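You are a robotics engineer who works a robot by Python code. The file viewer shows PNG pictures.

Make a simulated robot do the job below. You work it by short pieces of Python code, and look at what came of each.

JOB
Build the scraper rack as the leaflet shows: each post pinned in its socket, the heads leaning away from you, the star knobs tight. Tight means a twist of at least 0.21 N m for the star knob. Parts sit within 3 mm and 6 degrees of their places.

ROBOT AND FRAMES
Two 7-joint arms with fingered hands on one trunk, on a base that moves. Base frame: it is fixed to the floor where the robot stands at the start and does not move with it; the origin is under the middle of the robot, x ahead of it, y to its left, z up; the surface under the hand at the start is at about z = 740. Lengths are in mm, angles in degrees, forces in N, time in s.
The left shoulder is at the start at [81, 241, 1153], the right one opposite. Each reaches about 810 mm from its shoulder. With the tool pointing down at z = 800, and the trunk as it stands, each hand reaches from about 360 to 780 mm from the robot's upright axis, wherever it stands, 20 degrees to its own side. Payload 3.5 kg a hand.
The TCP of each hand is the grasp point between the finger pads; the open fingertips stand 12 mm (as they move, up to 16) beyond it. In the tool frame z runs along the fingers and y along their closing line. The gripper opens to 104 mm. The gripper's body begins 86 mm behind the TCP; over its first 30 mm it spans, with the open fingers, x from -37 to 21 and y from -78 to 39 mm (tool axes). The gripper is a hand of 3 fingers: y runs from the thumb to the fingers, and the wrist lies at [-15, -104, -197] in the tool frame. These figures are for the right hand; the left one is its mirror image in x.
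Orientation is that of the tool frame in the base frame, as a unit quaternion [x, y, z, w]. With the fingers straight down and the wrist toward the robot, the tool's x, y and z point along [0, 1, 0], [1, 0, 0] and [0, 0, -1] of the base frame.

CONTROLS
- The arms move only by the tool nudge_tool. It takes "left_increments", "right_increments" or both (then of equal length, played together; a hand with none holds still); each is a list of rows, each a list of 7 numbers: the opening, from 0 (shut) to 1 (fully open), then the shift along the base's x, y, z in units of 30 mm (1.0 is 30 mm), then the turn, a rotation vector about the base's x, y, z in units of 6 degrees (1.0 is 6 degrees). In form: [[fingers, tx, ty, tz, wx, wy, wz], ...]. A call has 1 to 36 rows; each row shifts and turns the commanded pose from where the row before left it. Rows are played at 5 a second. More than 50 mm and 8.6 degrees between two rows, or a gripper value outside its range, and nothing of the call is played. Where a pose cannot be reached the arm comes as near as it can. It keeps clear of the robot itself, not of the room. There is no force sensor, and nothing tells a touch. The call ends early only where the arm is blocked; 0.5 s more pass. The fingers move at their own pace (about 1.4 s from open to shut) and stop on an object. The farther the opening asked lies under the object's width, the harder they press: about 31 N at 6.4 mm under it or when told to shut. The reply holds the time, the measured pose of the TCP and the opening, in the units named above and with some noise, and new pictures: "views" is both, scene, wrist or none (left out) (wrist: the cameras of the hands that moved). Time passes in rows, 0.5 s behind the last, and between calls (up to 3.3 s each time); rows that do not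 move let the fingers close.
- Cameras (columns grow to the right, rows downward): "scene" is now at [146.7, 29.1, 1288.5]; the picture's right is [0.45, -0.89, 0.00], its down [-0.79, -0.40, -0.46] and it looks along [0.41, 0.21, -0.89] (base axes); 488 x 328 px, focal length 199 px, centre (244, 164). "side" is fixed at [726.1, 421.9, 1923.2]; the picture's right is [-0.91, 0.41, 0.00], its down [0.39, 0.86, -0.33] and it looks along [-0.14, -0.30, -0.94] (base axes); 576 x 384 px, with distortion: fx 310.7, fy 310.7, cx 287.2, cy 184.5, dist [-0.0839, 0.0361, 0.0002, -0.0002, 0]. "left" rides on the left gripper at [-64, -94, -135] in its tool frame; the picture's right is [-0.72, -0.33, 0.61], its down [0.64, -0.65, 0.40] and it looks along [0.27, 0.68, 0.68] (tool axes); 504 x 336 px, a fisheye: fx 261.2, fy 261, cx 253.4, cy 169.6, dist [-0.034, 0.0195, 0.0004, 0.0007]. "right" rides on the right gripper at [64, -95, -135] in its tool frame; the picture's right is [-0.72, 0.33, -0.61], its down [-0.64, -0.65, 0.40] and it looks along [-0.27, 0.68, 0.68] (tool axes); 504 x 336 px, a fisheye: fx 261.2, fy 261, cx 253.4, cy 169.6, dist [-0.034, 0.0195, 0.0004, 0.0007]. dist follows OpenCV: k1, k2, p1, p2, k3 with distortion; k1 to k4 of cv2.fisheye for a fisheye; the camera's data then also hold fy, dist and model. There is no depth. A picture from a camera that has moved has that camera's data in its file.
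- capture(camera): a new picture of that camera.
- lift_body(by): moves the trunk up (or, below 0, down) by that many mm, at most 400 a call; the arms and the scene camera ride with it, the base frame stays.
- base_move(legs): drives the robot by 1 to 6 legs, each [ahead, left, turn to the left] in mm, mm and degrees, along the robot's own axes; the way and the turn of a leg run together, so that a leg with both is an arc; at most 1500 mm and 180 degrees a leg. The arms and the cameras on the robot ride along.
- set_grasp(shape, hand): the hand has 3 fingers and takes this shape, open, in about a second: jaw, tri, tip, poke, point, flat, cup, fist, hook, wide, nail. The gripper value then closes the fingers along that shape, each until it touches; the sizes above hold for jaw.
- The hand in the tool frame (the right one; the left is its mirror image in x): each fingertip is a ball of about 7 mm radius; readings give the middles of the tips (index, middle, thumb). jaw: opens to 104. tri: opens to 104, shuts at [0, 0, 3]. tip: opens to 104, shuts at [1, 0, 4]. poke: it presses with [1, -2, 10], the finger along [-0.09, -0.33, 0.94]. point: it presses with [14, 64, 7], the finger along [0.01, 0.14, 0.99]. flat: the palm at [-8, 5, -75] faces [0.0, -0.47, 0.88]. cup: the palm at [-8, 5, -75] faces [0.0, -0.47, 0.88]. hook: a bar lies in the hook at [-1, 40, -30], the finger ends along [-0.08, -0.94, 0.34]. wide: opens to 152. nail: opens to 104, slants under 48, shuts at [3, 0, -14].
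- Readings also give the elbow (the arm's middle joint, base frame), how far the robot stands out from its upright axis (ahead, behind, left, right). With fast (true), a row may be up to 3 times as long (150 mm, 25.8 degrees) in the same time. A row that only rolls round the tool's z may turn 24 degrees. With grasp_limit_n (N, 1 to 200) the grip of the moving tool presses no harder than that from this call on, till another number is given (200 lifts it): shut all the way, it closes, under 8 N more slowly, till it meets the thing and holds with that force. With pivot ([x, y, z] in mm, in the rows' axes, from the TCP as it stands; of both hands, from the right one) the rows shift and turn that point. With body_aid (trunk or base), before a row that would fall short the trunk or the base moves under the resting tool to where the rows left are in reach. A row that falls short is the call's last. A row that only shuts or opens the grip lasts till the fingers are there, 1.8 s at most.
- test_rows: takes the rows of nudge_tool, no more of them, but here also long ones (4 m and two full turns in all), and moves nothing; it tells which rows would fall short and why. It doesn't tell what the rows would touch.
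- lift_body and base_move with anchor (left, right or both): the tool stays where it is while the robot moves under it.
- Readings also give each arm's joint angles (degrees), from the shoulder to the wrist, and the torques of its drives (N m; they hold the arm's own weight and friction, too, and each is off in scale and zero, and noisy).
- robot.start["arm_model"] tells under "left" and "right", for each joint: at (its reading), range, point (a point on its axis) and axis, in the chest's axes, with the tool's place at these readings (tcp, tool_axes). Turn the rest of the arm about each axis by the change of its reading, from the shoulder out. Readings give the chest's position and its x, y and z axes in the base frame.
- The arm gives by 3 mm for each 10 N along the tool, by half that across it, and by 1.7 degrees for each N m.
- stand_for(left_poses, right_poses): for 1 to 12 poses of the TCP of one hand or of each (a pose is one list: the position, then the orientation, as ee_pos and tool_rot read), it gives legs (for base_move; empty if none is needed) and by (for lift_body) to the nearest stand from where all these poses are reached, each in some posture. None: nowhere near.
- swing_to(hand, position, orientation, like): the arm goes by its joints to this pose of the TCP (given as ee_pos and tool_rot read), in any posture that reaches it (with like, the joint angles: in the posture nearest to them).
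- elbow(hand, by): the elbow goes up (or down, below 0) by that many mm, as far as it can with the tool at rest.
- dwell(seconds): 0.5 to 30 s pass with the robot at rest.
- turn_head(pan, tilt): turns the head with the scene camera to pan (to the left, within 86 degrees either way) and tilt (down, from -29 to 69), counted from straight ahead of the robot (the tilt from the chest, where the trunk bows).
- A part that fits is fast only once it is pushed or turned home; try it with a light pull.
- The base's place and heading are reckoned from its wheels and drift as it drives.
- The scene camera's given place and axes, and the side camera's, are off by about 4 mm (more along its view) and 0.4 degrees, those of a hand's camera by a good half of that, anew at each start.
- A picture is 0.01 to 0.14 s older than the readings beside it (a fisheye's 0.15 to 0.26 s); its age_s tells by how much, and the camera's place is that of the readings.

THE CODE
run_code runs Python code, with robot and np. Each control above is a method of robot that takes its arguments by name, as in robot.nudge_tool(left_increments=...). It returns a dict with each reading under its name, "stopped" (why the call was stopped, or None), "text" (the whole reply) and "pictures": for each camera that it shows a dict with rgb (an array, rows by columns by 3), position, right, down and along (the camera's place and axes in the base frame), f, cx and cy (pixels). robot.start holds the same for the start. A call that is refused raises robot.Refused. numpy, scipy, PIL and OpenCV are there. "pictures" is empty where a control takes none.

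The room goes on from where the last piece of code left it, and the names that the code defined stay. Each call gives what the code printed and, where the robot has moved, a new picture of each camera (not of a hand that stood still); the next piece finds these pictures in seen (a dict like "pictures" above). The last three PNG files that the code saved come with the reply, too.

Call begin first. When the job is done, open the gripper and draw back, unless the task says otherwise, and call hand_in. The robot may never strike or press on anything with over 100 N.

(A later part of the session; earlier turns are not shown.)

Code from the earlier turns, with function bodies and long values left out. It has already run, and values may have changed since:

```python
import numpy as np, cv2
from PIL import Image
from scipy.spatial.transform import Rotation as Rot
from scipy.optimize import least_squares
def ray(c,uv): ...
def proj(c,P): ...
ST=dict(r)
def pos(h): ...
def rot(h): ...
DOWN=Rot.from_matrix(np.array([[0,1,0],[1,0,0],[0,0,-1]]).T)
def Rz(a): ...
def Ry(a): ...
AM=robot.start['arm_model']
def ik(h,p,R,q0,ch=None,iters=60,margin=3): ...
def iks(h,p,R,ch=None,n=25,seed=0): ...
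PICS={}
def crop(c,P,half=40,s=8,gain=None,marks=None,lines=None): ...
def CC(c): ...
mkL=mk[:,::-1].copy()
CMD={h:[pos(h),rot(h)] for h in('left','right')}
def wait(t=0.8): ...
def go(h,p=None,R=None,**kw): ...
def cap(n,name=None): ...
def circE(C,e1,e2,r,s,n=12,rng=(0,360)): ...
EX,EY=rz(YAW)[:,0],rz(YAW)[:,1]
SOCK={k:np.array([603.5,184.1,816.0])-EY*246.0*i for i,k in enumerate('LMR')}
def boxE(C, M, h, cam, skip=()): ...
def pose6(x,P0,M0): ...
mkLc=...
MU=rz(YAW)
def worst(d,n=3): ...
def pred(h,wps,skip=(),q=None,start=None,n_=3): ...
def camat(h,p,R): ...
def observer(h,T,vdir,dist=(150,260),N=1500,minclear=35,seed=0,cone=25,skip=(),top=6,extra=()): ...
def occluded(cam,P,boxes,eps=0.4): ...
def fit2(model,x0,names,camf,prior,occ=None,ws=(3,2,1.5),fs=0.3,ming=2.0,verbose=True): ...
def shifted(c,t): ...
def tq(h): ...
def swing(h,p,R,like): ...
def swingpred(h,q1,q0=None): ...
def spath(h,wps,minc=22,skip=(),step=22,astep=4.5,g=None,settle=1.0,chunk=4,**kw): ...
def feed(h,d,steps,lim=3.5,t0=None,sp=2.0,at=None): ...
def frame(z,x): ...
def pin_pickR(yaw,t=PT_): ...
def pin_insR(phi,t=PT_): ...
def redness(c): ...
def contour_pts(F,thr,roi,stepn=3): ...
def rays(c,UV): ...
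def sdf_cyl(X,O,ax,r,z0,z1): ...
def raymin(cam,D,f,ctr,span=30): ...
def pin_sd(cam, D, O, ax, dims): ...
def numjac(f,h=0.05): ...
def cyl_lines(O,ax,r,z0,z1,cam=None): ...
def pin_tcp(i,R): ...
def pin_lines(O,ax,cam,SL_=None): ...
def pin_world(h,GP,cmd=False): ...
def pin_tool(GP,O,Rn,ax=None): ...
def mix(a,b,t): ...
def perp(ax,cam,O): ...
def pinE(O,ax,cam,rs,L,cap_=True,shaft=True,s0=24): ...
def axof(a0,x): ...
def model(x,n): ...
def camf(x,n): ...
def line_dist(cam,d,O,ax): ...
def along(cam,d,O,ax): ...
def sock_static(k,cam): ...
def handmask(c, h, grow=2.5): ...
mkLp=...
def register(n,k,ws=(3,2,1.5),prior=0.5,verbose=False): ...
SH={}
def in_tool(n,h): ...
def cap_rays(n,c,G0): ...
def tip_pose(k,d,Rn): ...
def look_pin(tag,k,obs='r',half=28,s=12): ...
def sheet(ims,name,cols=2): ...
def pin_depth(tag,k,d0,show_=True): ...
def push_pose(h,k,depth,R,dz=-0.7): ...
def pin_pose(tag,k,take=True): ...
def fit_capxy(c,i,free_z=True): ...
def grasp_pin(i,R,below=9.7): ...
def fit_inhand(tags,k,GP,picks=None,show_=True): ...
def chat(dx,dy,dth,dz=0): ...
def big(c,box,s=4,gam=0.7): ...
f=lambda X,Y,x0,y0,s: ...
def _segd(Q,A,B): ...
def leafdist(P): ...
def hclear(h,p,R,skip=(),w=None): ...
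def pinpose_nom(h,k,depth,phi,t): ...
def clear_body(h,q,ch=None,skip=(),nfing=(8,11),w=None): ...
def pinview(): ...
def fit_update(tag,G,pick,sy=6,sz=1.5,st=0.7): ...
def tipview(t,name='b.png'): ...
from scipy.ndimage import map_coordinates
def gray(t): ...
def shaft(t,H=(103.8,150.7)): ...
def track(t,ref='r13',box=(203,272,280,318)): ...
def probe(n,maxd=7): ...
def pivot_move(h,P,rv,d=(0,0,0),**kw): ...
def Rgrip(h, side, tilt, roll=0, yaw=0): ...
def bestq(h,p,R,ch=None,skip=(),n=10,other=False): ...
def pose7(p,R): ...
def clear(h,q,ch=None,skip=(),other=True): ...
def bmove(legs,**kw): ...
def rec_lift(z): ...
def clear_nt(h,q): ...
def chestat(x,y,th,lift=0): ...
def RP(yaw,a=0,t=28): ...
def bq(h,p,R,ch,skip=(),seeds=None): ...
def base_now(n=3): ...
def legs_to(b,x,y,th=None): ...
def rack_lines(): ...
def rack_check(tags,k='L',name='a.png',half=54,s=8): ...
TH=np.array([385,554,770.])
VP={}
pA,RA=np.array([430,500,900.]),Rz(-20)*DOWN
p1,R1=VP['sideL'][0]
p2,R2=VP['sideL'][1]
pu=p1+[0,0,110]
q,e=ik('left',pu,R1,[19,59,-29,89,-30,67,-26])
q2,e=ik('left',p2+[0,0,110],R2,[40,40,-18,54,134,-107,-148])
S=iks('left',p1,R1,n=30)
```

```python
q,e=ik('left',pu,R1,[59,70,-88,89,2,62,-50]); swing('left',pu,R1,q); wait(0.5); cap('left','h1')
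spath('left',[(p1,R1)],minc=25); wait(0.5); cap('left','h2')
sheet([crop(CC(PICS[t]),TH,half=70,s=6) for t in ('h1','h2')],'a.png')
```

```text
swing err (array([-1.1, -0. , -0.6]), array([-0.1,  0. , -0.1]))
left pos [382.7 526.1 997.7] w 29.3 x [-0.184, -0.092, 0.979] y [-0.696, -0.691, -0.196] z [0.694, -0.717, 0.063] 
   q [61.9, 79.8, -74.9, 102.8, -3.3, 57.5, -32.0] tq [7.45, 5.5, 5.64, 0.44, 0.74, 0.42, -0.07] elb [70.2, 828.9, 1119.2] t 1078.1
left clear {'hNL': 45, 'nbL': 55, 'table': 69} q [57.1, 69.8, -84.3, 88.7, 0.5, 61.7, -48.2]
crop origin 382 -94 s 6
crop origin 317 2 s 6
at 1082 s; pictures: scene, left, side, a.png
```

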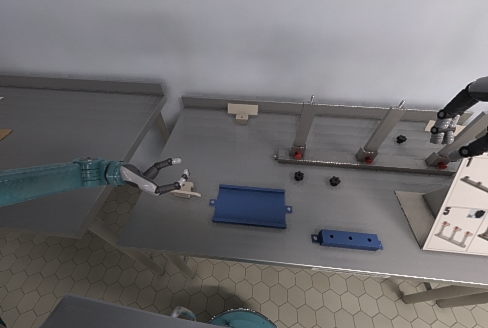

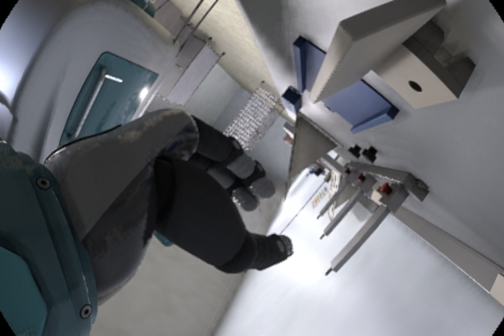

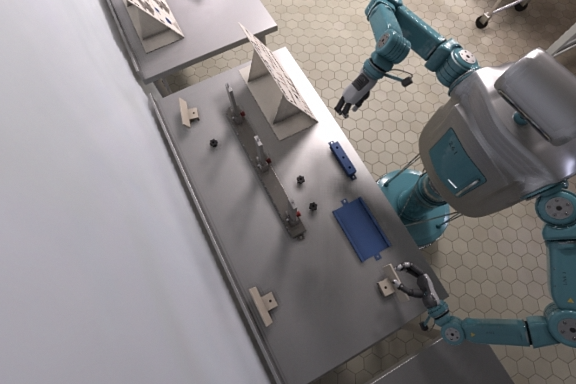

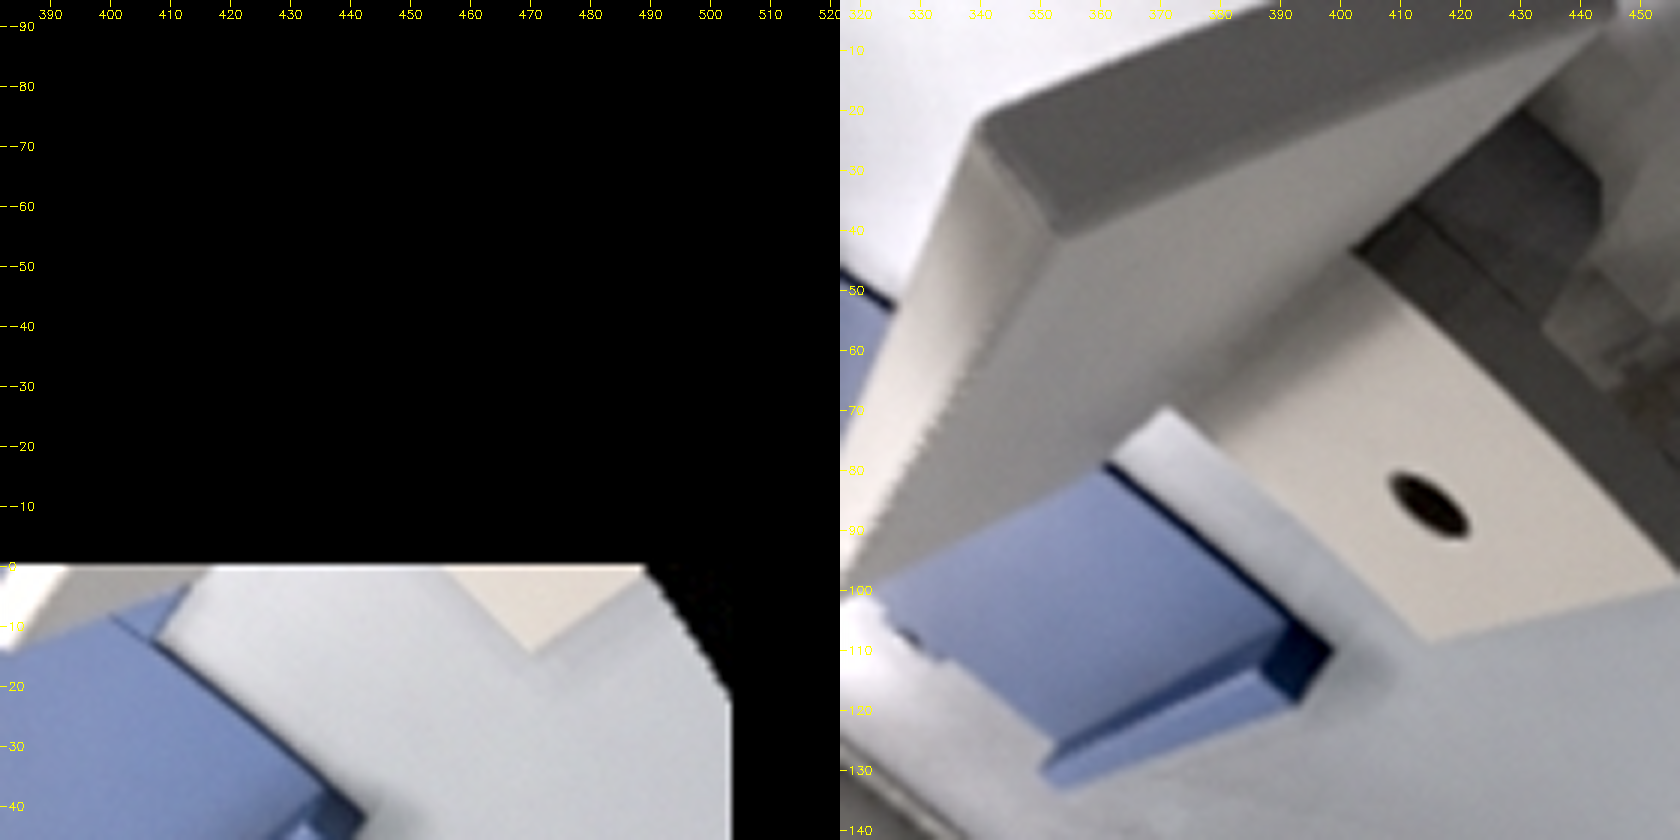

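```python
def upright(c,T,halfmm=60,size=800,up=(0,0,1),gam=0.6,lines=None,marks=None,hi=99.7):
    T=np.array(T,float); a=T-c['position']; d=np.linalg.norm(a); a/=d; up=np.array(up,float)
    if abs(a@up)>0.97: up=EX
    r=np.cross(a,up); r/=np.linalg.norm(r); dn=np.cross(a,r); f=size/2*d/halfmm
    g=np.linspace(0,size-1,101); X,Y=np.meshgrid(g,g); D=a+((X-size/2)/f)[...,None]*r+((Y-size/2)/f)[...,None]*dn
    uv=proj(c,c['position']+D.reshape(-1,3)*100).reshape(101,101,2)
    ii=np.arange(size)*100/(size-1); J,I=np.meshgrid(ii,ii)
    mx=map_coordinates(uv[...,0],[I,J],order=1).astype(np.float32); my=map_coordinates(uv[...,1],[I,J],order=1).astype(np.float32)
    im=cv2.remap(c['rgb'].astype(np.float32),mx,my,cv2.INTER_CUBIC); im=(np.clip(im/np.percentile(im,hi),0,1)**gam*255).astype(np.uint8)
    v=dict(position=c['position'],right=r,down=dn,along=a,f=f,cx=size/2,cy=size/2,rgb=im)
    pj=lambda P:(lambda Q:np.c_[Q@r/(Q@a)*f+size/2,Q@dn/(Q@a)*f+size/2])(np.atleast_2d(P)-c['position'])
    im=im.copy()
    for t in range(100,size,100): cv2.line(im,(t,0),(t,8),(255,255,0),1); cv2.line(im,(0,t),(8,t),(255,255,0),1)
    for L in lines or []: cv2.polylines(im,[(pj(np.array(L,float))*16).astype(np.int32)],False,(0,255,0),1,cv2.LINE_AA,4)
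    if marks is not None:
        for q in pj(marks): cv2.circle(im,(int(q[0]),int(q[1])),3,(255,0,0),1)
    return im,v
im,V2=upright(CC(PICS['h2']),[390,575,768],halfmm=62,size=1000,gam=0.5); Image.fromarray(im).save('a.png'); print(V2['position'])
```

```text
[366.1 696.8 838.6]
at 1082 s; pictures: a.png
```

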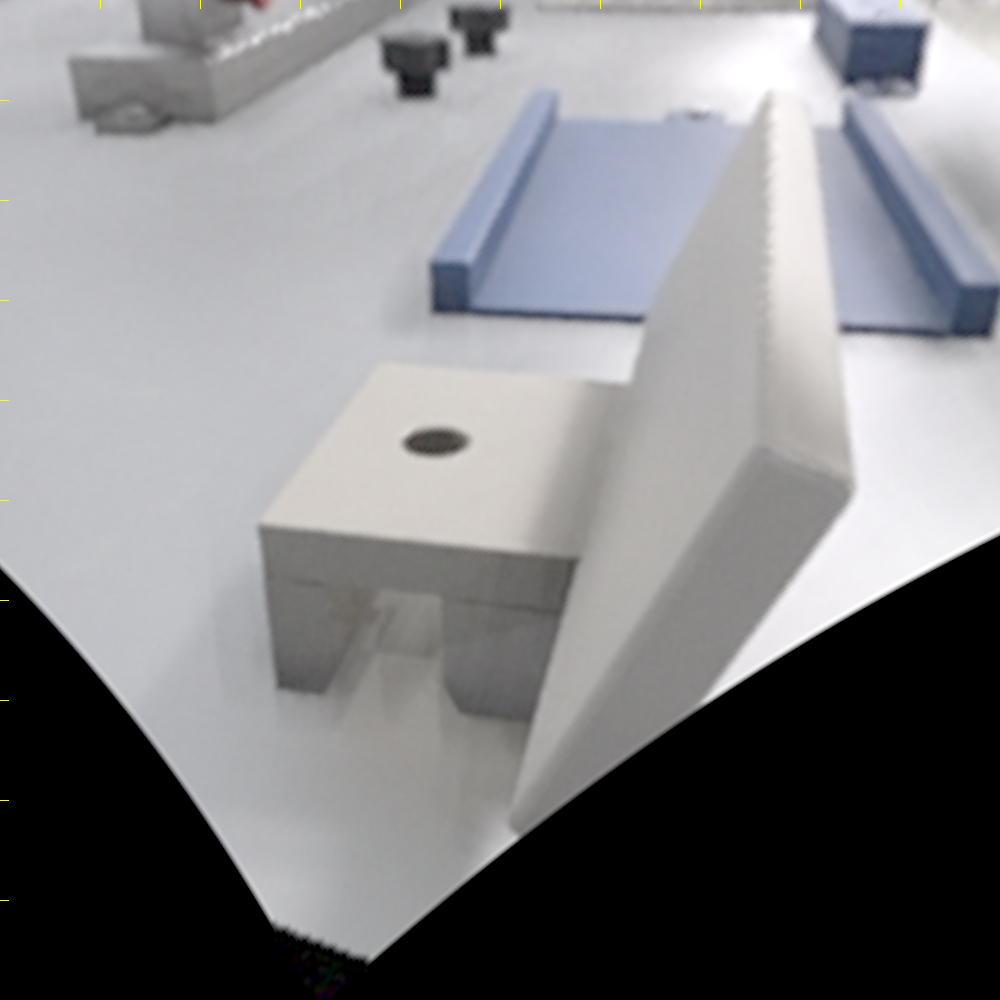

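```python
def aim(h,cp,T,uv,Rref):
    # tool pose with camera at cp and T at pixel uv, nearest in rotation to Rref
    c0=camat(h,[0,0,0],Rot.identity()); v=np.array(T,float)-cp; v/=np.linalg.norm(v)
    R=Rot.align_vectors([v],[Rref.apply(ray(c0,uv))])[0]*Rref
    return np.array(cp,float)-R.apply(c0['position']),R
cands={'h3':([410,715,815],(375,130)),'h4':([480,680,850],(375,140)),'h5':([300,690,850],(375,140)),'h6':([440,640,930],(375,150)),'h7':([330,600,950],(375,150))}
Rl=CMD['left'][1]; q=None; st=None
for k,(cp,uv) in cands.items():
    p,R=aim('left',np.array(cp,float),TH,uv,Rl); qq,e=ik('left',p,R,ST['left_joint angles']); print(k,p,round(e),qq.round(),worst(clear('left',qq)),pred('left',[(p,R)]))
```

```text
h3 [371.6 547.3 861.8] 0 [ 64.  57. -88.  62. -12.  92. -40.] {'hNL': 25, 'nbL': 32, 'table': 47} ({'hNL': 25, 'nbL': 32, 'table': 47}, 0, [64, 57, -88, 62, -12, 92, -40])
h4 [375.2 536.1 858.4] 0 [  80.   39. -104.   41.  -26.  112.  -34.] {'hNL': 32, 'table': 81, 'nbL': 88} ({'hNL': 32, 'nbL': 60, 'table': 76}, 0, [80, 39, -104, 41, -26, 112, -34])
h5 [364.5 523.9 853.7] 0 [ 52.  79. -85. 111.   3.  26. -56.] {'hNL': 21, 'nbL': 68, 'table': 81} ({'hNL': 21, 'nbL': 68, 'table': 81}, 0, [52, 79, -85, 111, 3, 26, -56])
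h6 [369.9 501.4 842.5] 0 [  90.   53. -101.   87.  -52.   76.    9.] {'hNL': 10, 'cradle': 78, 'table': 81} ({'hNL': 10, 'nbL': 69, 'cradle': 78}, 0, [90, 53, -102, 87, -51, 76, 9])
h7 [378.6 481.1 826.4] 0 [ 101.   56. -121.  121. -110.   39.   83.] {'hNL': -2, 'cradle': 42, 'table': 56} ({'hNL': -2, 'cradle': 42, 'table': 56}, 0, [102, 56, -121, 121, -110, 39, 83])
at 1082 s; pictures: none, as the robot has not moved
```

```python
cands={'h3':([410,722,818],(392,115)),'h4':([470,695,860],(392,125)),'h6':([440,650,990],(392,135)),'h7':([330,620,1000],(392,135)),'h5':([300,705,865],(392,125))}
Rl=CMD['left'][1]; ims=[]; VV={}
for k,(cp,uv) in cands.items():
    p,R=aim('left',np.array(cp,float),TH,uv,Rl); w=pred('left',[(p,R)]); print(k,w)
    if min(w[0].values())<26 or w[1]>1: continue
    spath('left',[(p,R)],minc=22); wait(0.5); cap('left',k); im,VV[k]=upright(CC(PICS[k]),[385,560,772],halfmm=75,size=850,gam=0.55); ims.append(im)
sheet(ims[:2],'a.png'); sheet(ims[2:4],'b.png')
if len(ims)>4: sheet(ims[4:],'c.png',1)
```

```text
h3 ({'nbL': 30, 'hNL': 37, 'table': 50}, 0, [63, 56, -87, 58, -8, 98, -39])
left clear {'nbL': 30, 'hNL': 37, 'table': 49} q [63.0, 56.1, -86.7, 57.7, -8.8, 98.0, -38.9]
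h4 ({'hNL': 49, 'nbL': 52, 'table': 71}, 0, [77, 44, -93, 45, -26, 111, -26])
left clear {'hNL': 53, 'nbL': 58, 'table': 79} q [77.0, 44.1, -93.0, 46.3, -25.8, 110.0, -25.8]
h6 ({'hNL': 58, 'nbL': 108, 'table': 129}, 0, [97, 56, -101, 91, -50, 77, 17])
left clear {'hNL': 58, 'nbL': 119, 'table': 129} q [97.3, 56.1, -101.7, 91.5, -49.4, 76.5, 17.1]
h7 ({'hNL': 48, 'cradle': 104, 'table': 119}, 0, [103, 66, -111, 125, -90, 45, 64])
left clear {'hNL': 48, 'cradle': 104, 'table': 119} q [101.3, 65.8, -110.1, 124.5, -90.3, 45.1, 63.5]
h5 ({'hNL': 45, 'nbL': 62, 'table': 96}, 0, [61, 82, -94, 110, 4, 35, -56])
left clear {'hNL': 45, 'nbL': 63, 'table': 98} q [59.8, 82.2, -92.5, 110.1, 2.8, 35.2, -55.1]
at 1102 s; pictures: scene, left, side, a.png, b.png, c.png
```

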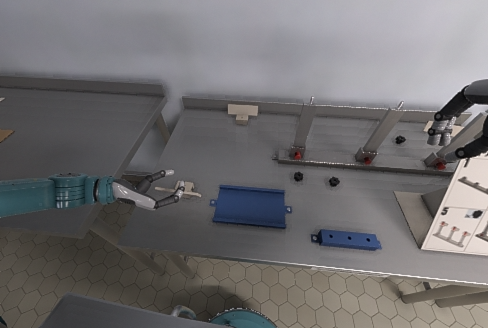

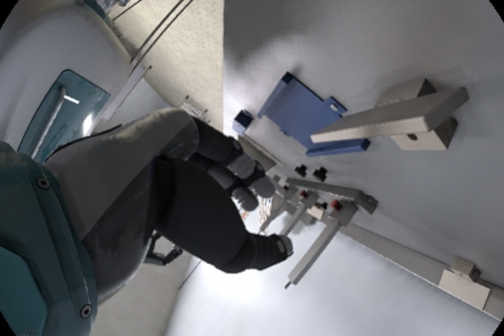

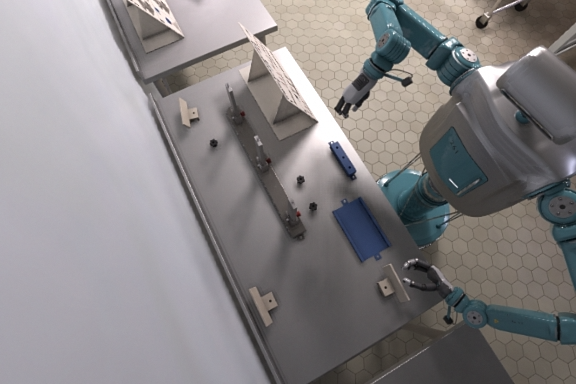

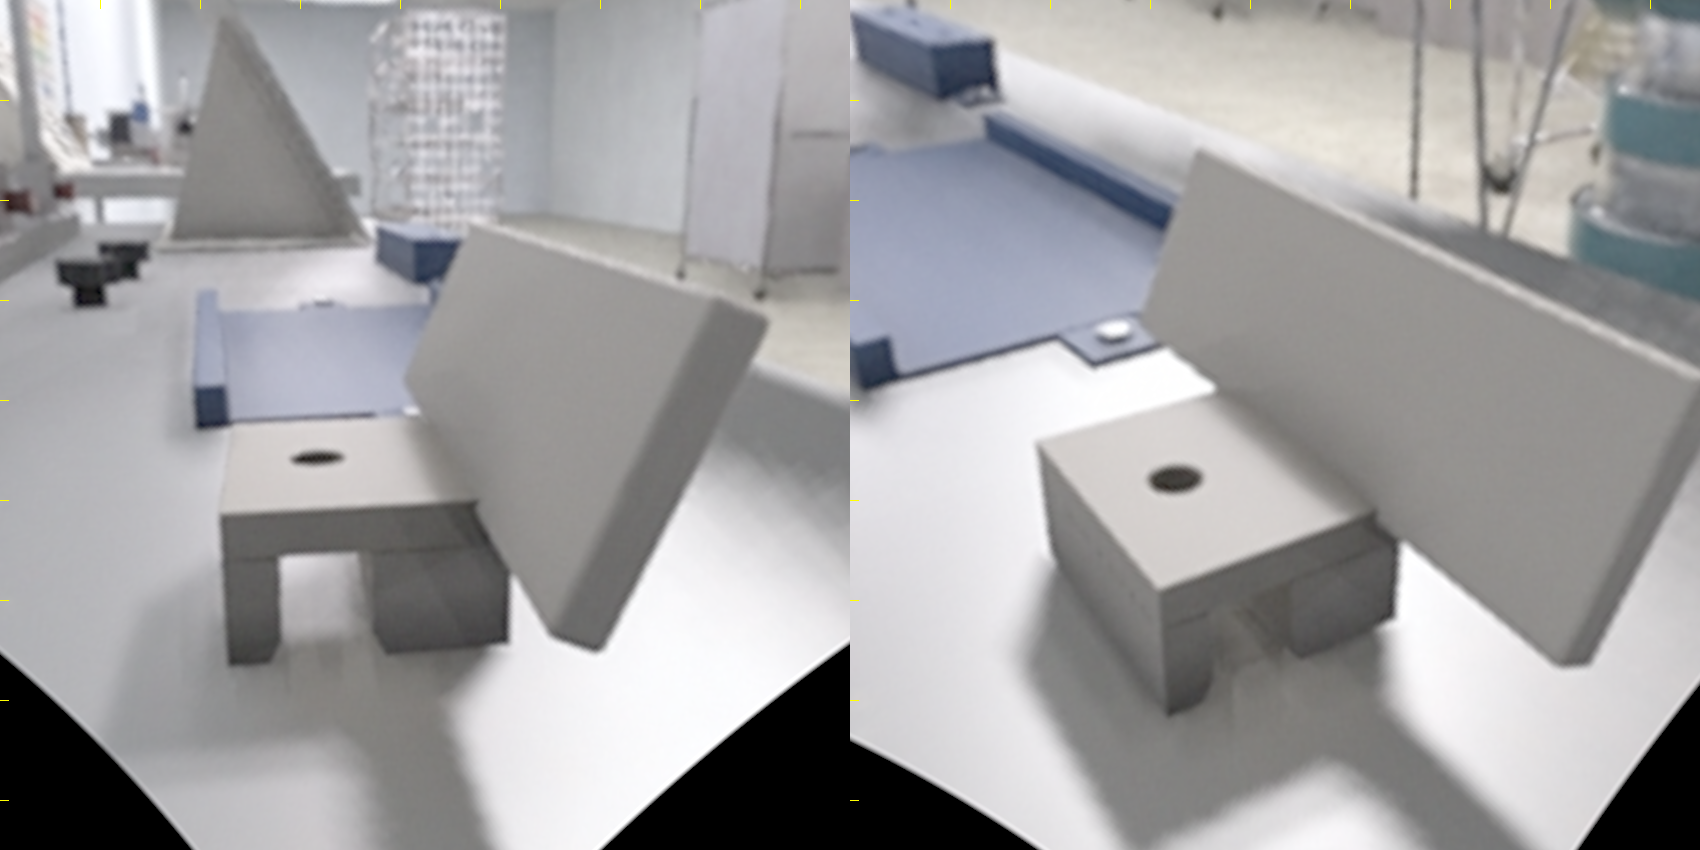

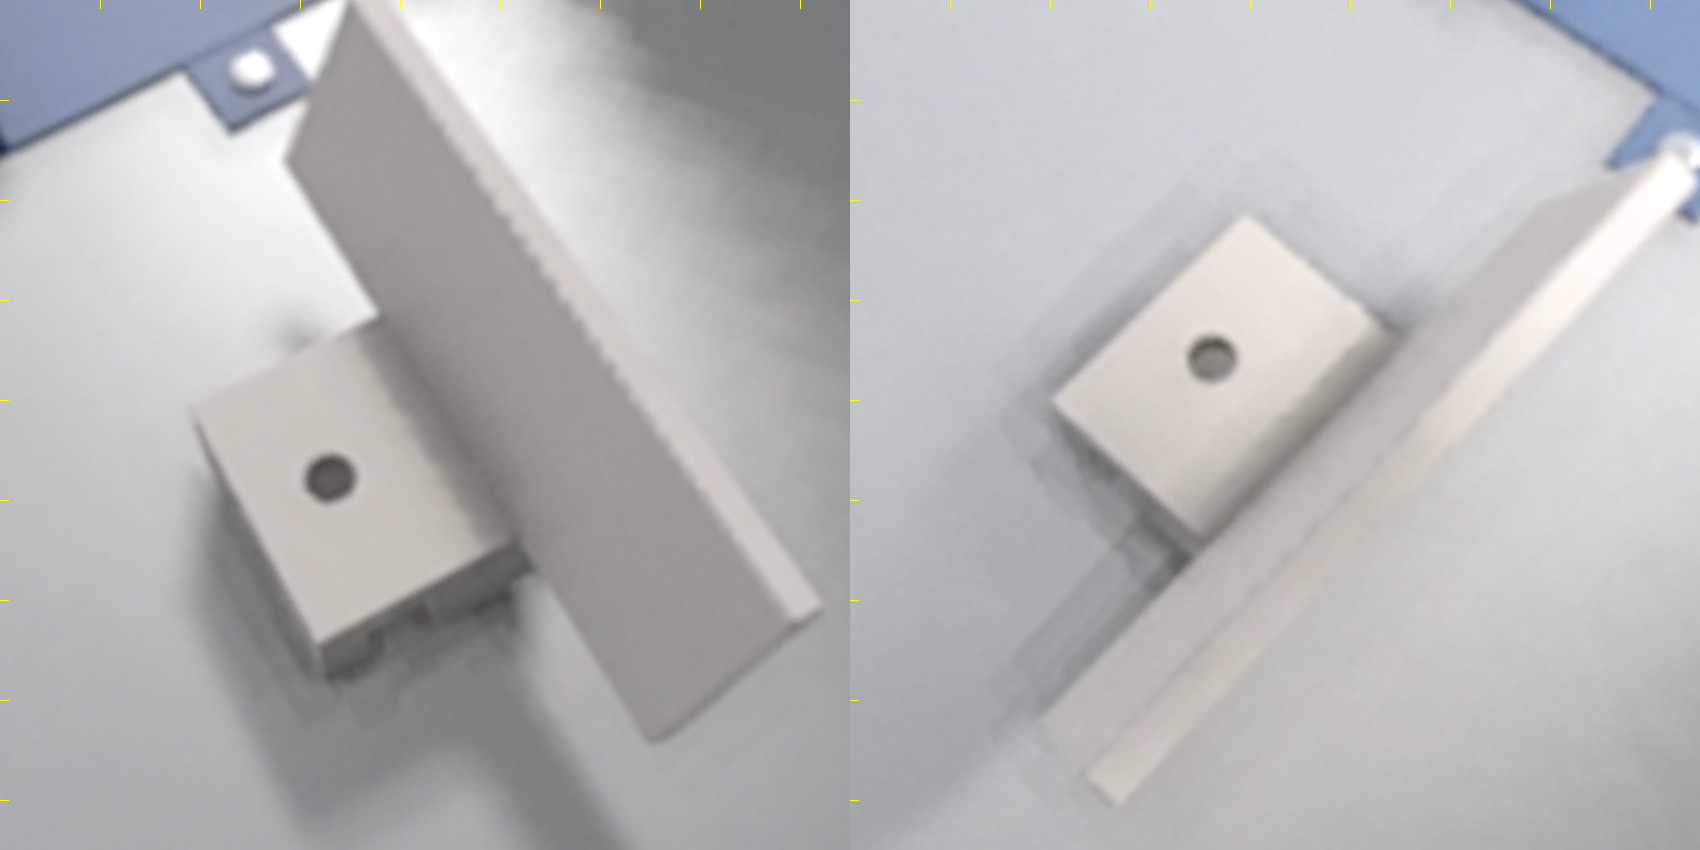

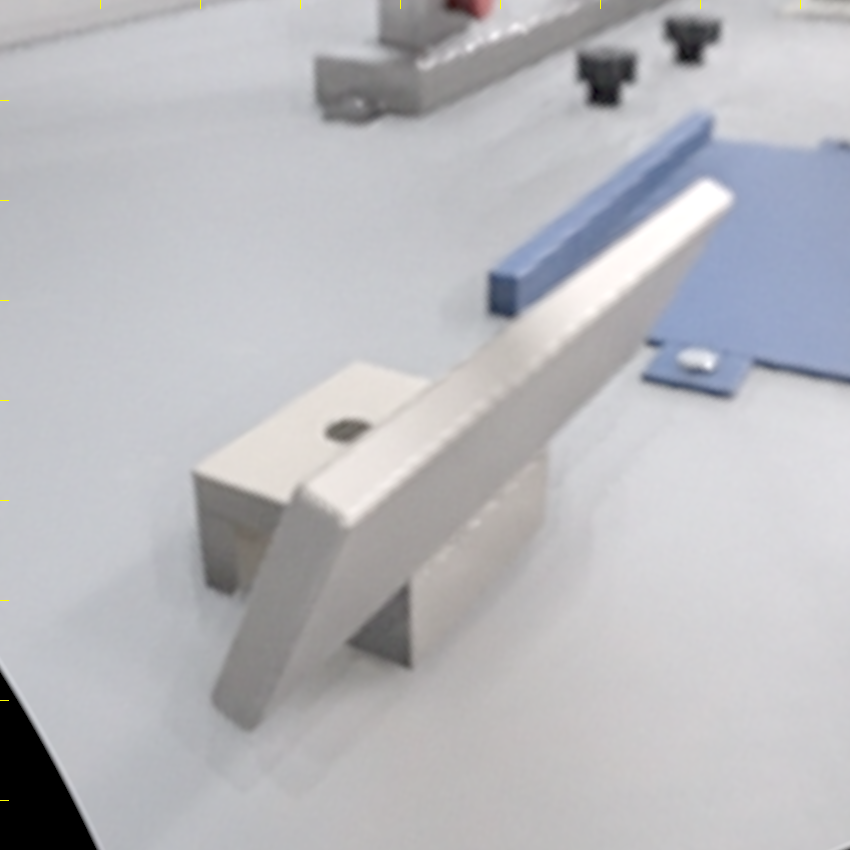

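```python
VV['h2']=V2
HN=['a','b','w','H','tb','cw','xb','zb','Lp','al','tp','wp']; HD0=np.array([16,32,25.5,28,9,7.3,24,-3,48,25,8,67.])
def hpts(D):
    a,b,w,H,tb,cw,xb,zb,Lp,al,tp,wp=D; u=np.array([np.sin(np.radians(al)),0,np.cos(np.radians(al))]); n=np.array([u[2],0,-u[0]]); B=np.array([xb,0,zb]); P={'hole':np.zeros(3)}
    for s,sn in ((-1,'n'),(1,'f')):
        Y=np.array([0,s,0.])
        P['tf'+sn]=np.array([-a,s*w,0]); P['bf'+sn]=np.array([-a,s*w,-H]); P['bb'+sn]=np.array([b,s*w,-H]); P['cf'+sn]=np.array([-cw,s*w,-tb]); P['cb'+sn]=np.array([cw,s*w,-tb])
        P['Ptf'+sn]=B+u*Lp+Y*wp; P['Ptb'+sn]=B+u*Lp+n*tp+Y*wp; P['Pbf'+sn]=B+Y*wp; P['Pbb'+sn]=B+n*tp+Y*wp
    return P
PK={'h2':dict(tfn=(260,524),tff=(382,364),hole=(436,441),bfn=(279,687),Ptfn=(765,449),Ptbn=(855,485),Pbfn=(510,828),Ptff=(770,92)),
'h3':dict(tfn=(220,514),tff=(232,424),hole=(317,458),bfn=(229,664),bbn=(509,642),cfn=(279,556),cbn=(372,552),Ptfn=(714,297),Ptbn=(770,318),Pbfn=(550,634),Pbbn=(599,653),Pbff=(403,378),Ptff=(470,224)),
'h4':dict(tfn=(310,590),tff=(186,442),hole=(325,478),bfn=(320,716),bbn=(545,618),Ptff=(346,153),Pbff=(291,313),Pbfn=(712,665),Ptfn=(848,381)),
'h6':dict(tff=(191,410),tfn=(317,642),hole=(330,478),Pbff=(283,159),Pbfn=(650,745),Ptfn=(793,622),Ptbn=(823,605)),
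'h7':dict(tfn=(202,399),tff=(395,213),hole=(362,359),Ptfn=(234,776),Ptbn=(267,806),Pbfn=(186,721),Ptff=(818,150)),
'h5':dict(tfn=(192,471),tff=(358,361),bbn=(412,667),Ptfn=(300,487),Ptbn=(345,524),Pbfn=(211,700),Pbbn=(251,732),Ptff=(707,178),Ptbf=(734,198))}
names=list(PK)
def res(x):
    D=x[:12]; P=hpts(D); O=np.array([x[12],x[13],x[15]+D[3]]); M=Rz(x[14]); out=[]
    for i,t in enumerate(names):
        c=shifted(VV[t],x[16+3*i:19+3*i])
        for k,uv in PK[t].items():
            W=O+M.apply(P[k]); out+=list((proj(c,W)[0]-uv)*np.linalg.norm(W-c['position'])/c['f']/0.3)
    return np.r_[out,x[16:]/0.7,(x[15]-740)/1.0]
s=least_squares(res,np.r_[HD0,400,554,180,740,np.zeros(18)],loss='soft_l1'); x=s.x; HD=x[:12].copy()
print(dict(zip(HN,np.round(HD,1).tolist())),x[12:16],'rms',np.sqrt(np.mean(s.fun**2))*0.3); print(x[16:].reshape(-1,3)); print({k:v.round(1).tolist() for k,v in hpts(HD).items() if k[-1]=='n'})
HEAD={'NL':(np.array([x[12],x[13],x[15]+HD[3]]),Rz(x[14]).as_matrix())}
for i,t in enumerate(names): SH[t]=x[16+3*i:19+3*i]
```

```text
{'a': 15.9, 'b': 29.6, 'w': 25.8, 'H': 25.3, 'tb': 7.6, 'cw': 7.2, 'xb': 24.2, 'zb': -1.4, 'Lp': 42.4, 'al': 23.9, 'tp': 6.9, 'wp': 67.6} [403.2 557.  179.4 740. ] rms 0.36703697113022143
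[[ 0.6  0.  -0.4]
 [-0.7  1.4 -0.1]
 [-0.1  0.   0.2]
 [ 0.  -0.7  0.5]
 [-0.6  0.5 -0.5]
 [ 0.7 -1.1  0.3]]
{'tfn': [-15.9, -25.8, 0.0], 'bfn': [-15.9, -25.8, -25.3], 'bbn': [29.6, -25.8, -25.3], 'cfn': [-7.2, -25.8, -7.6], 'cbn': [7.2, -25.8, -7.6], 'Ptfn': [41.4, -67.6, 37.3], 'Ptbn': [47.6, -67.6, 34.5], 'Pbfn': [24.2, -67.6, -1.4], 'Pbbn': [30.5, -67.6, -4.2]}
at 1102 s; pictures: none, as the robot has not moved
```

```python
HRAD=4.5
def plate_frame(D):
    a,b,w,H,tb,cw,xb,zb,Lp,al,tp,wp=D; u=np.array([np.sin(np.radians(al)),0,np.cos(np.radians(al))]); n=np.array([u[2],0,-u[0]])
    return np.array([xb,0,zb])+u*Lp/2+n*tp/2,np.c_[n,[0,1,0],u],(tp/2,wp,Lp/2)
def head_boxes(O,M,D=None):
    D=HD if D is None else D; a,b,w,H,tb,cw=D[:6]; C,Mp,h=plate_frame(D)
    return [(O+M@[(b-a)/2,0,-tb/2],M,((a+b)/2,w,tb/2)),(O+M@[-(a+cw)/2,0,-H/2],M,((a-cw)/2,w,H/2)),(O+M@[(b+cw)/2,0,-H/2],M,((b-cw)/2,w,H/2)),(O+M@C,M@Mp,h)]
def headE(O,M,cam,D=None,hr=None,loc=None):
    D=HD if D is None else D; a,b,w,H,tb,cw,xb=D[:7]; hr=hr or HRAD; l=M.T@(cam-O) if loc is None else loc; E=[]
    def add(p,q): E.append((O+M@np.array(p,float),O+M@np.array(q,float),0))
    top=l[2]>0; front=l[0]<-a; back=l[0]>b; bot=l[2]<-H
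    if top or front: add((-a,-w,0),(-a,w,0))
    if front or bot: add((-a,-w,-H),(-a,w,-H))
    if back or bot: add((b,-w,-H),(b,w,-H))
    for s in (-1,1):
        side=s*l[1]>w
        if top or side: add((-a,s*w,0),(xb,s*w,0))
        if front or side: add((-a,s*w,0),(-a,s*w,-H))
        if back or side: add((b,s*w,-6),(b,s*w,-H))
        if side or bot: add((-a,s*w,-H),(-cw-2,s*w,-H)); add((cw+2,s*w,-H),(b,s*w,-H))
        if side: add((-cw,s*w,-tb),(cw,s*w,-tb)); add((-cw,s*w,-tb),(-cw,s*w,-H+4)); add((cw,s*w,-tb),(cw,s*w,-H+4))
    C,Mp,h=plate_frame(D); E+=boxE(O+M@C,M@Mp,h,O+M@l)
    if l[2]>0.3*np.linalg.norm(l): E+=circE(O,M[:,0],M[:,1],hr,1)
    return E
def head_lines(O,M,cam,D=None):
    L=[]; bx=head_boxes(O,M,D)
    for e in headE(O,M,cam,D):
        if np.linalg.norm(e[0]-e[1])<0.1: continue
        P=np.linspace(e[0],e[1],17); oc=occluded(cam,P,bx)
        L+=[P[i:i+2] for i in range(16) if not(oc[i] or oc[i+1])]
    return L+cyl_lines(O,M[:,2],HRAD,0,0)[:1]
O0,M0=HEAD['NL']; LOC={t:M0.T@(CC(PICS[t])['position']-O0) for t in names}
for t in names: PICS[t]['mask']=handmask(PICS[t],'left') if False else mkL
def model(x,n):
    return headE(np.array([x[12],x[13],x[15]+x[3]]),Rz(x[14]).as_matrix(),None,x[:12],x[-1],loc=LOC[n])
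x0=np.r_[s.x,4.5]
x,sd_=fit2(model,x0,names,lambda x,n:shifted(CC(PICS[n]),x[16+3*names.index(n):19+3*names.index(n)]),lambda x:np.r_[x[16:-1]/0.7*0.5,(x[15]-740)*0.5,(x[:12]-x0[:12])*0.3],lambda x,n:head_boxes(np.array([x[12],x[13],x[15]+x[3]]),Rz(x[14]).as_matrix(),x[:12]),ws=(2,1.5))
print(dict(zip(HN,np.round(x[:12],2).tolist())),x[12:16],x[-1]); HD=x[:12].copy(); HRAD=x[-1]; HEAD['NL']=(np.array([x[12],x[13],x[15]+HD[3]]),Rz(x[14]).as_matrix())
ims=[]
for t in ('h3','h6'):
    c=shifted(CC(PICS[t]),x[16+3*names.index(t):19+3*names.index(t)]); ims.append(upright(c,[385,560,772],halfmm=75,size=850,gam=0.55,lines=head_lines(*HEAD['NL'],c['position']))[0])
sheet(ims,'a.png')
```

```text
{'h2': (219, 0.36), 'h3': (224, 0.37), 'h4': (246, 0.42), 'h6': (176, 0.5), 'h7': (143, 0.4), 'h5': (218, 0.37)}
{'a': 16.01, 'b': 29.72, 'w': 25.89, 'H': 26.0, 'tb': 7.63, 'cw': 7.23, 'xb': 23.85, 'zb': -1.87, 'Lp': 43.1, 'al': 23.86, 'tp': 7.45, 'wp': 67.59} [403.4 557.1 179.3 739.4] 4.571515667552287
at 1102 s; pictures: a.png
```

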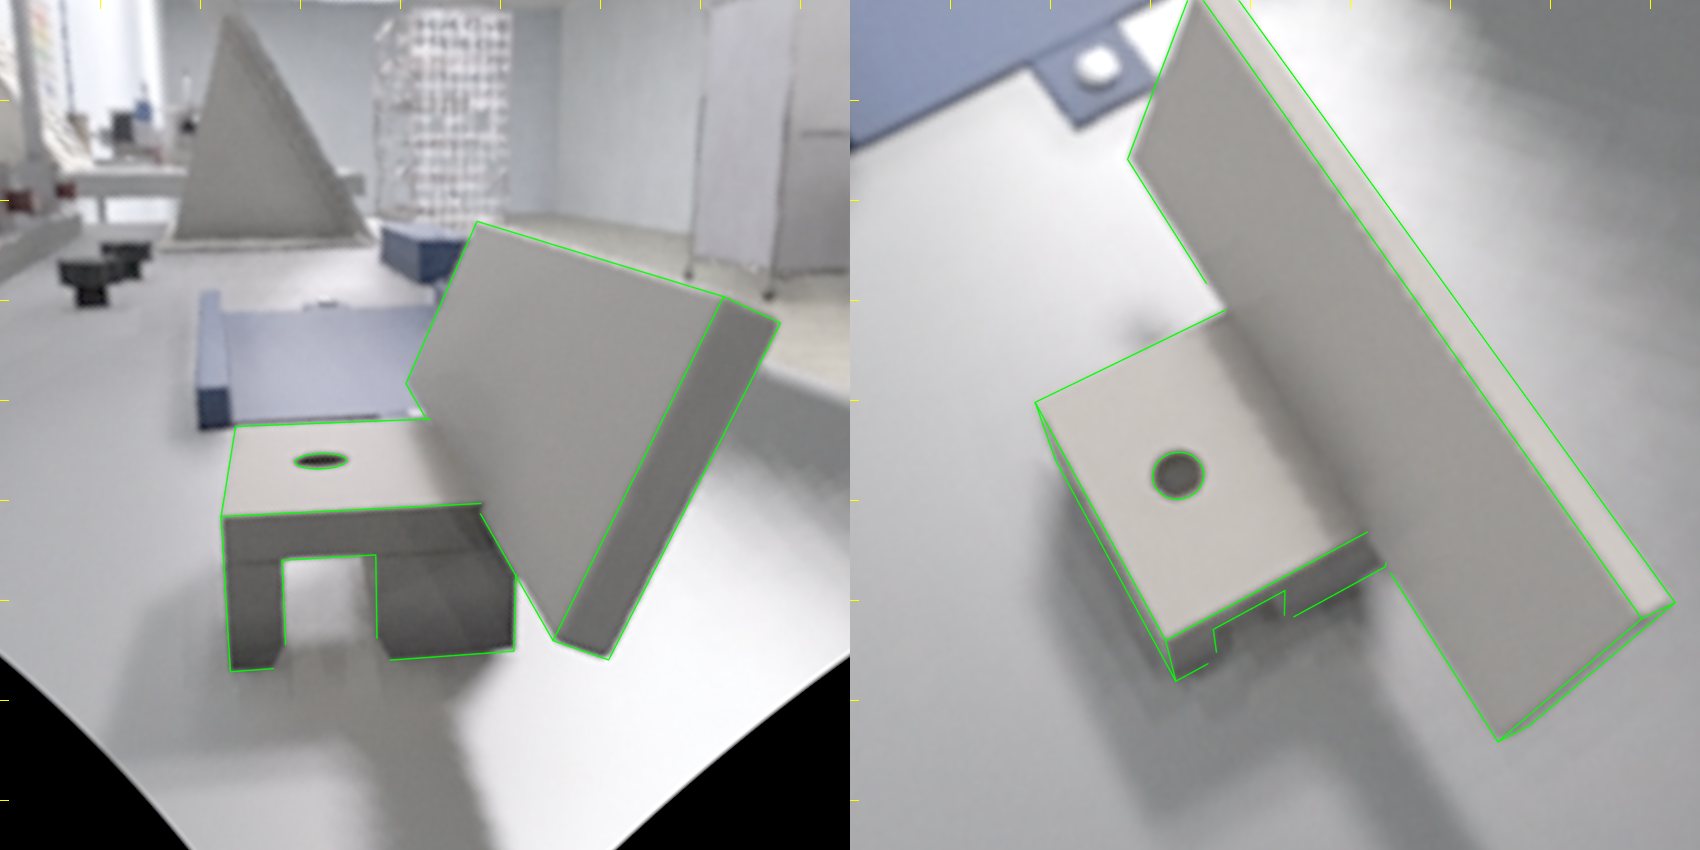

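```python
AL=HD[9]
def plate_tcp(O,M,down=15,dy=0):
    C,Mp,h=plate_frame(HD); return O+M@(C+Mp[:,2]*(h[2]-down)+[0,dy,0]),Rot.from_matrix(M)*Ry(AL)*DOWN
POSTZ=987.
def head_goal(k,dz=0): return np.array([*SOCK[k][:2],POSTZ+HD[4]+dz]),MU
pg,Rg=plate_tcp(*HEAD['NL']); print(pg)
pf,Rf=plate_tcp(*head_goal('L',50)); print(pf)
def chain(h,q,poses,ch=None,n=8):
    out=[]; E=0; p0,R0=poses[0]; lo,hi=np.array(AM[h]['range']).T; mm=999
    for p,R in poses[1:]:
        w=(R*R0.inv()).as_rotvec()
        for t in np.arange(1,n+1)/n:
            q,e=ik(h,p0+(p-p0)*t,Rot.from_rotvec(w*t)*R0,q,ch); E=max(E,e); mm=min(mm,np.minimum(q-lo,hi-q).min())
        p0,R0=p,R; out.append(q.round().astype(int).tolist())
    return round(E),round(mm),out
S=iks('left',pg,Rg,n=30); seen_=[]
for m,q,el in S:
    if any(np.abs(q-a).max()<25 for a in seen_): continue
    seen_.append(q); print(round(m),q.round(),el.round(),worst(clear('left',q,skip=('hNL',)),2))
    for sg in (1,-1):
        up=pg+[60,-40,120]; print('    ',sg,chain('left',q,[(pg,Rg),(up,Rg),(up,Rz(88*sg)*Rg),(up,Rz(176*sg if sg<0 else 184)*Rg)]))
```

```text
[364.8 557.6 787.8]
[ 642.   186.4 1066.9]
35 [  83.   50.  -98.  100.   87.  -80. -128.] [ 206.  741. 1103.] {'table': 20, 'cradle': 95}
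     1 (0, 21, [[96, 40, -92, 91, 98, -94, -129], [95, 44, -91, 91, 97, -77, -46], [98, 48, -95, 100, 77, -77, 58]])
     -1 (235, 3, [[96, 40, -92, 91, 98, -94, -129], [131, 28, -144, 120, 79, -61, -169], [138, 2, -144, 139, 56, -72, -169]])
29 [ 75.  50. -86. 100. -98.  86.  51.] [ 196.  742. 1077.] {'table': 20, 'cradle': 95}
     1 (85, 3, [[88, 40, -81, 91, -88, 101, 52], [85, 43, -77, 91, -90, 85, 134], [41, 6, 9, 101, -161, 112, 169]])
     -1 (0, 11, [[88, 40, -81, 91, -88, 101, 52], [92, 44, -87, 99, -102, 100, -32], [94, 49, -90, 100, -105, 80, -122]])
25 [ 101.   45. -122.  100.  -83.   67.   51.] [ 228.  727. 1156.] {'table': 20, 'cradle': 95}
     1 (112, 3, [[111, 37, -115, 91, -70, 82, 48], [115, 40, -120, 91, -67, 61, 129], [119, 37, -144, 73, -30, 48, 169]])
     -1 (0, 26, [[111, 37, -115, 91, -70, 82, 48], [113, 41, -116, 99, -89, 83, -31], [112, 46, -115, 100, -95, 67, -120]])
5 [  45.   40.  -43.  100.   61. -110. -137.] [157. 708. 978.] {'table': 20, 'cradle': 95}
     1 (0, 3, [[76, 36, -62, 91, 81, -112, -129], [69, 38, -52, 91, 76, -99, -48], [63, 39, -45, 100, 54, -104, 47]])
     -1 (235, 3, [[76, 36, -62, 91, 81, -112, -129], [131, 28, -144, 120, 79, -61, -169], [138, 2, -144, 139, 56, -72, -169]])
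4 [  44.   39.  -42.  100. -120.  111.   42.] [156. 705. 974.] {'table': 20, 'cradle': 95}
     1 (85, 3, [[76, 36, -62, 91, -99, 112, 51], [69, 38, -52, 91, -104, 99, 133], [41, 6, 9, 101, -161, 112, 169]])
     -1 (0, 3, [[76, 36, -62, 91, -99, 112, 51], [83, 43, -75, 99, -108, 107, -34], [86, 48, -79, 100, -109, 85, -124]])
at 1102 s; pictures: none, as the robot has not moved
```

```python
p0,R0=CMD['left']; spath('left',[(p0+[0,0,130],R0)],minc=22)
zg=Rg.apply([0,0,1]); pu=pg-zg*60+[20,0,110]
q,e=ik('left',pu,Rg,[83,50,-98,100,87,-80,-128]); print(q,e,swingpred('left',q))
if min(swingpred('left',q).values())>60:
    swing('left',pu,Rg,q)
    print(pred('left',[(pg-zg*70,Rg)]))
    spath('left',[(pg-zg*70,Rg)],g=0.35,minc=20); wait(0.5); c=cap('left','g1'); c=CC(c)
    sheet([crop(c,HEAD['NL'][0],half=90,s=5,lines=head_lines(*HEAD['NL'],c['position']))],'a.png',1)
```

```text
left clear {'hNL': 132, 'nbL': 132, 'table': 185} q [70.9, 95.2, -80.8, 124.5, -13.7, 35.8, -21.3]
[ 101.1   54.5  -89.   110.   102.7  -99.1 -122.8] 0.049277701097920845 {'hNL': 94, 'table': 165, 'nbL': 170}
swing err (array([ 0.4,  0.6, -0. ]), array([-0. ,  0. , -0.1]))
left pos [360.9 558.5 952.6] w 29.3 x [-0.013, -1.0, 0.0] y [-0.915, 0.012, -0.404] z [0.404, -0.005, -0.915] 
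   q [102.0, 54.4, -90.2, 109.6, 103.1, -98.6, -123.2] tq [10.94, -0.31, 5.43, -0.56, 0.22, -0.04, -0.09] elb [202.9, 758.7, 1167.9] t 1109.8
({'hNL': 26, 'table': 84, 'cradle': 123}, 0, [91, 56, -96, 113, 92, -87, -122])
left clear {'hNL': 29, 'table': 83, 'cradle': 122} q [90.8, 56.0, -96.5, 113.4, 91.5, -86.4, -122.3]
crop origin 247 176 s 5
at 1113 s; pictures: scene, left, side, a.png
```

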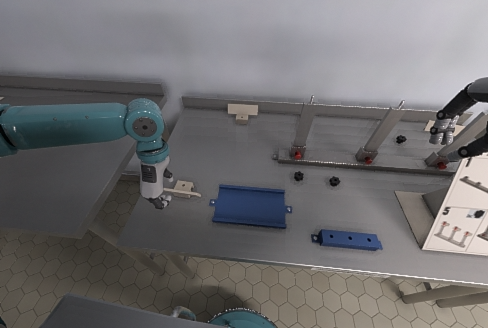

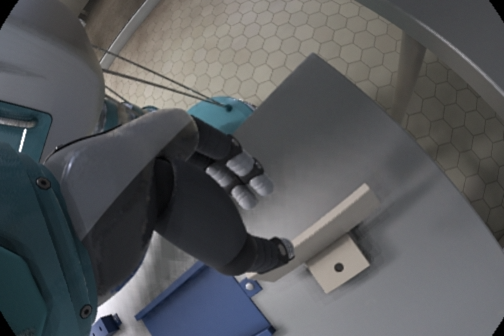

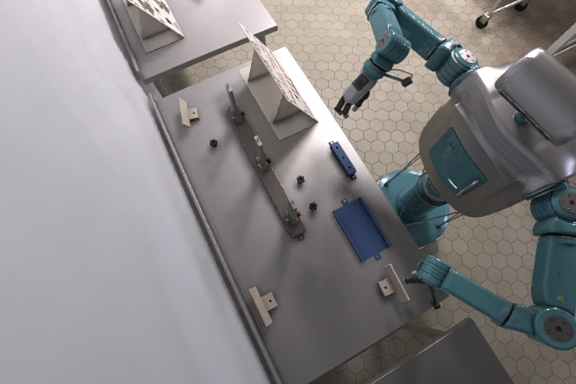

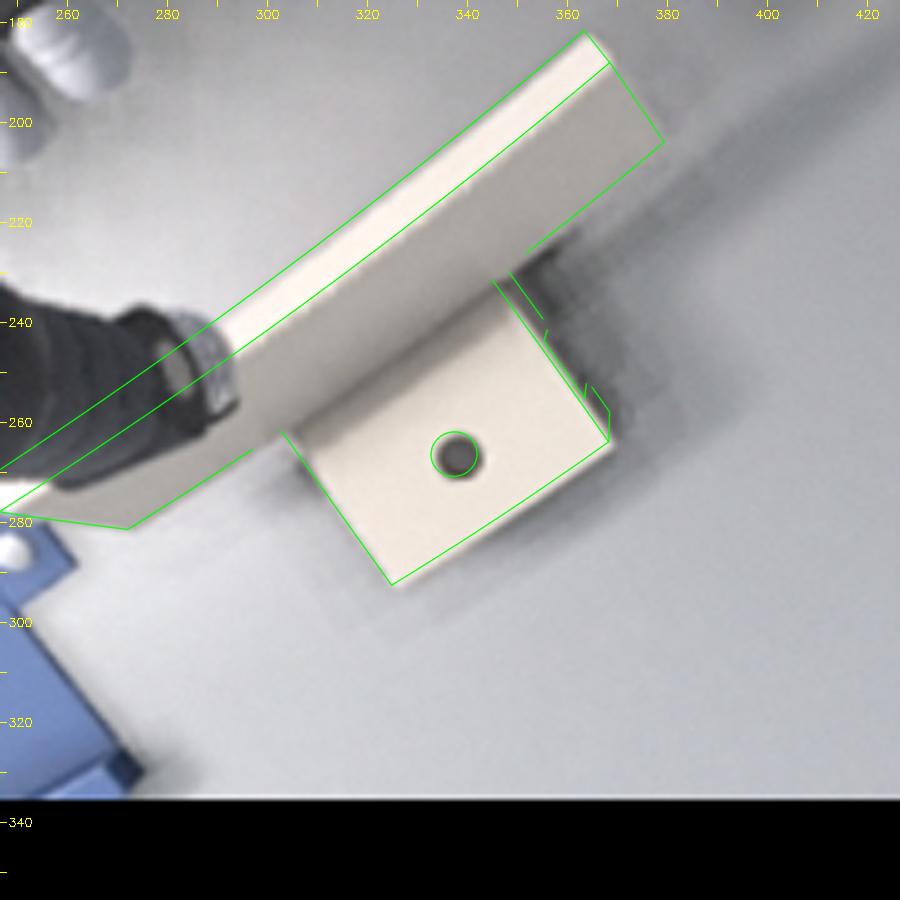

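```python
def darkmask(c,base):
    return base
def fit_head(tag,O0,M0,planar=True,ws=(3,2,1.5),cam=None,mask=None,pri=None,verbose=True):
    c=cam or CC(PICS[tag])
    if mask is not None: PICS[tag]['mask']=mask
    loc=M0.T@(c['position']-O0)
    pr=np.array(pri if pri is not None else ([.1,.1,1,10,10,.1] if planar else [.1,.1,.1,.1,.1,.1]))
    x,sd_=fit2(lambda x,n:headE(*pose6(x,O0,M0),None,loc=loc),np.zeros(6),[tag],lambda x,n:c,lambda x:x*pr,lambda x,n:head_boxes(*pose6(x,O0,M0)),ws,verbose=verbose)
    if verbose: print('head delta',np.round(x,2).tolist(),'sd',np.round(sd_,2).tolist())
    return pose6(x,O0,M0)
def showfit(tag,O,M,cam=None,half=80,s=5,center=None,extra=[]):
    c=cam or CC(PICS[tag]); im=crop(c,O if center is None else center,half=half,s=s,lines=head_lines(O,M,c['position'])+extra); uv=proj(c,O if center is None else center)[0]; x0,y0=np.round(uv).astype(int)-half
    for o in fit2.obs.get(tag,[]): cv2.circle(im,(int((o[2]-x0+.5)*s),int((o[3]-y0+.5)*s)),1,(255,0,0),-1)
    return im
HEAD['NL']=fit_head('g1',*HEAD['NL'],mask=mkL); pg,Rg=plate_tcp(*HEAD['NL']); zg=Rg.apply([0,0,1])
go('left',pg-zg*28,Rg,step=6,g=0.3); t0=tq('left'); feed('left',zg,[8,8,6,6],t0=t0,lim=3,sp=3); wait(0.5)
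cap('left','g2'); O,M=fit_head('g2',*HEAD['NL'],mask=mkL); p2,R2=plate_tcp(O,M); print('grasp offset (tool)',rot('left').inv().apply(p2-pos('left')),(R2*rot('left').inv()).as_rotvec(degrees=True))
mm=np.dstack([mkL,mkLp,mkLc]).astype(np.uint8)*100; Image.fromarray(np.clip(PICS['g2']['rgb'].astype(int)+mm,0,255).astype(np.uint8)).save('b.png')
sheet([showfit('g2',O,M,half=100,s=4)],'a.png',1)
```

```text
{'g1': (122, 0.37)}
head delta [1.17, 0.83, 0.95, 0.0, -0.01, 0.13] sd [0.11, 0.16, 0.58, 0.06, 0.07, 0.22]
8 F [-0.3 -0.1  0.2] [-0.07, 0.04, 0.0] [-0.6 -0.2 -0.4]
16 F [-0.1  0.  -0.5] [-0.01, 0.01, 0.01] [-1.1  1.1 -0.4]
22 F [-0.1 -0.2 -0.6] [-0.03, 0.01, 0.05] [0.2 1.4 0.4]
28 F [-0.2 -0.2 -0.1] [-0.05, 0.0, 0.01] [0.7 1.  0.1]
{'g2': (99, 0.34)}
head delta [-1.04, 0.09, 0.48, -0.01, 0.0, -0.37] sd [0.1, 0.11, 0.41, 0.06, 0.06, 0.22]
grasp offset (tool) [ 0.7  1.7 -0.5] [ 0.  -0.  -0.3]
crop origin 203 156 s 4
at 1122 s; pictures: scene, left, side, b.png, a.png
```

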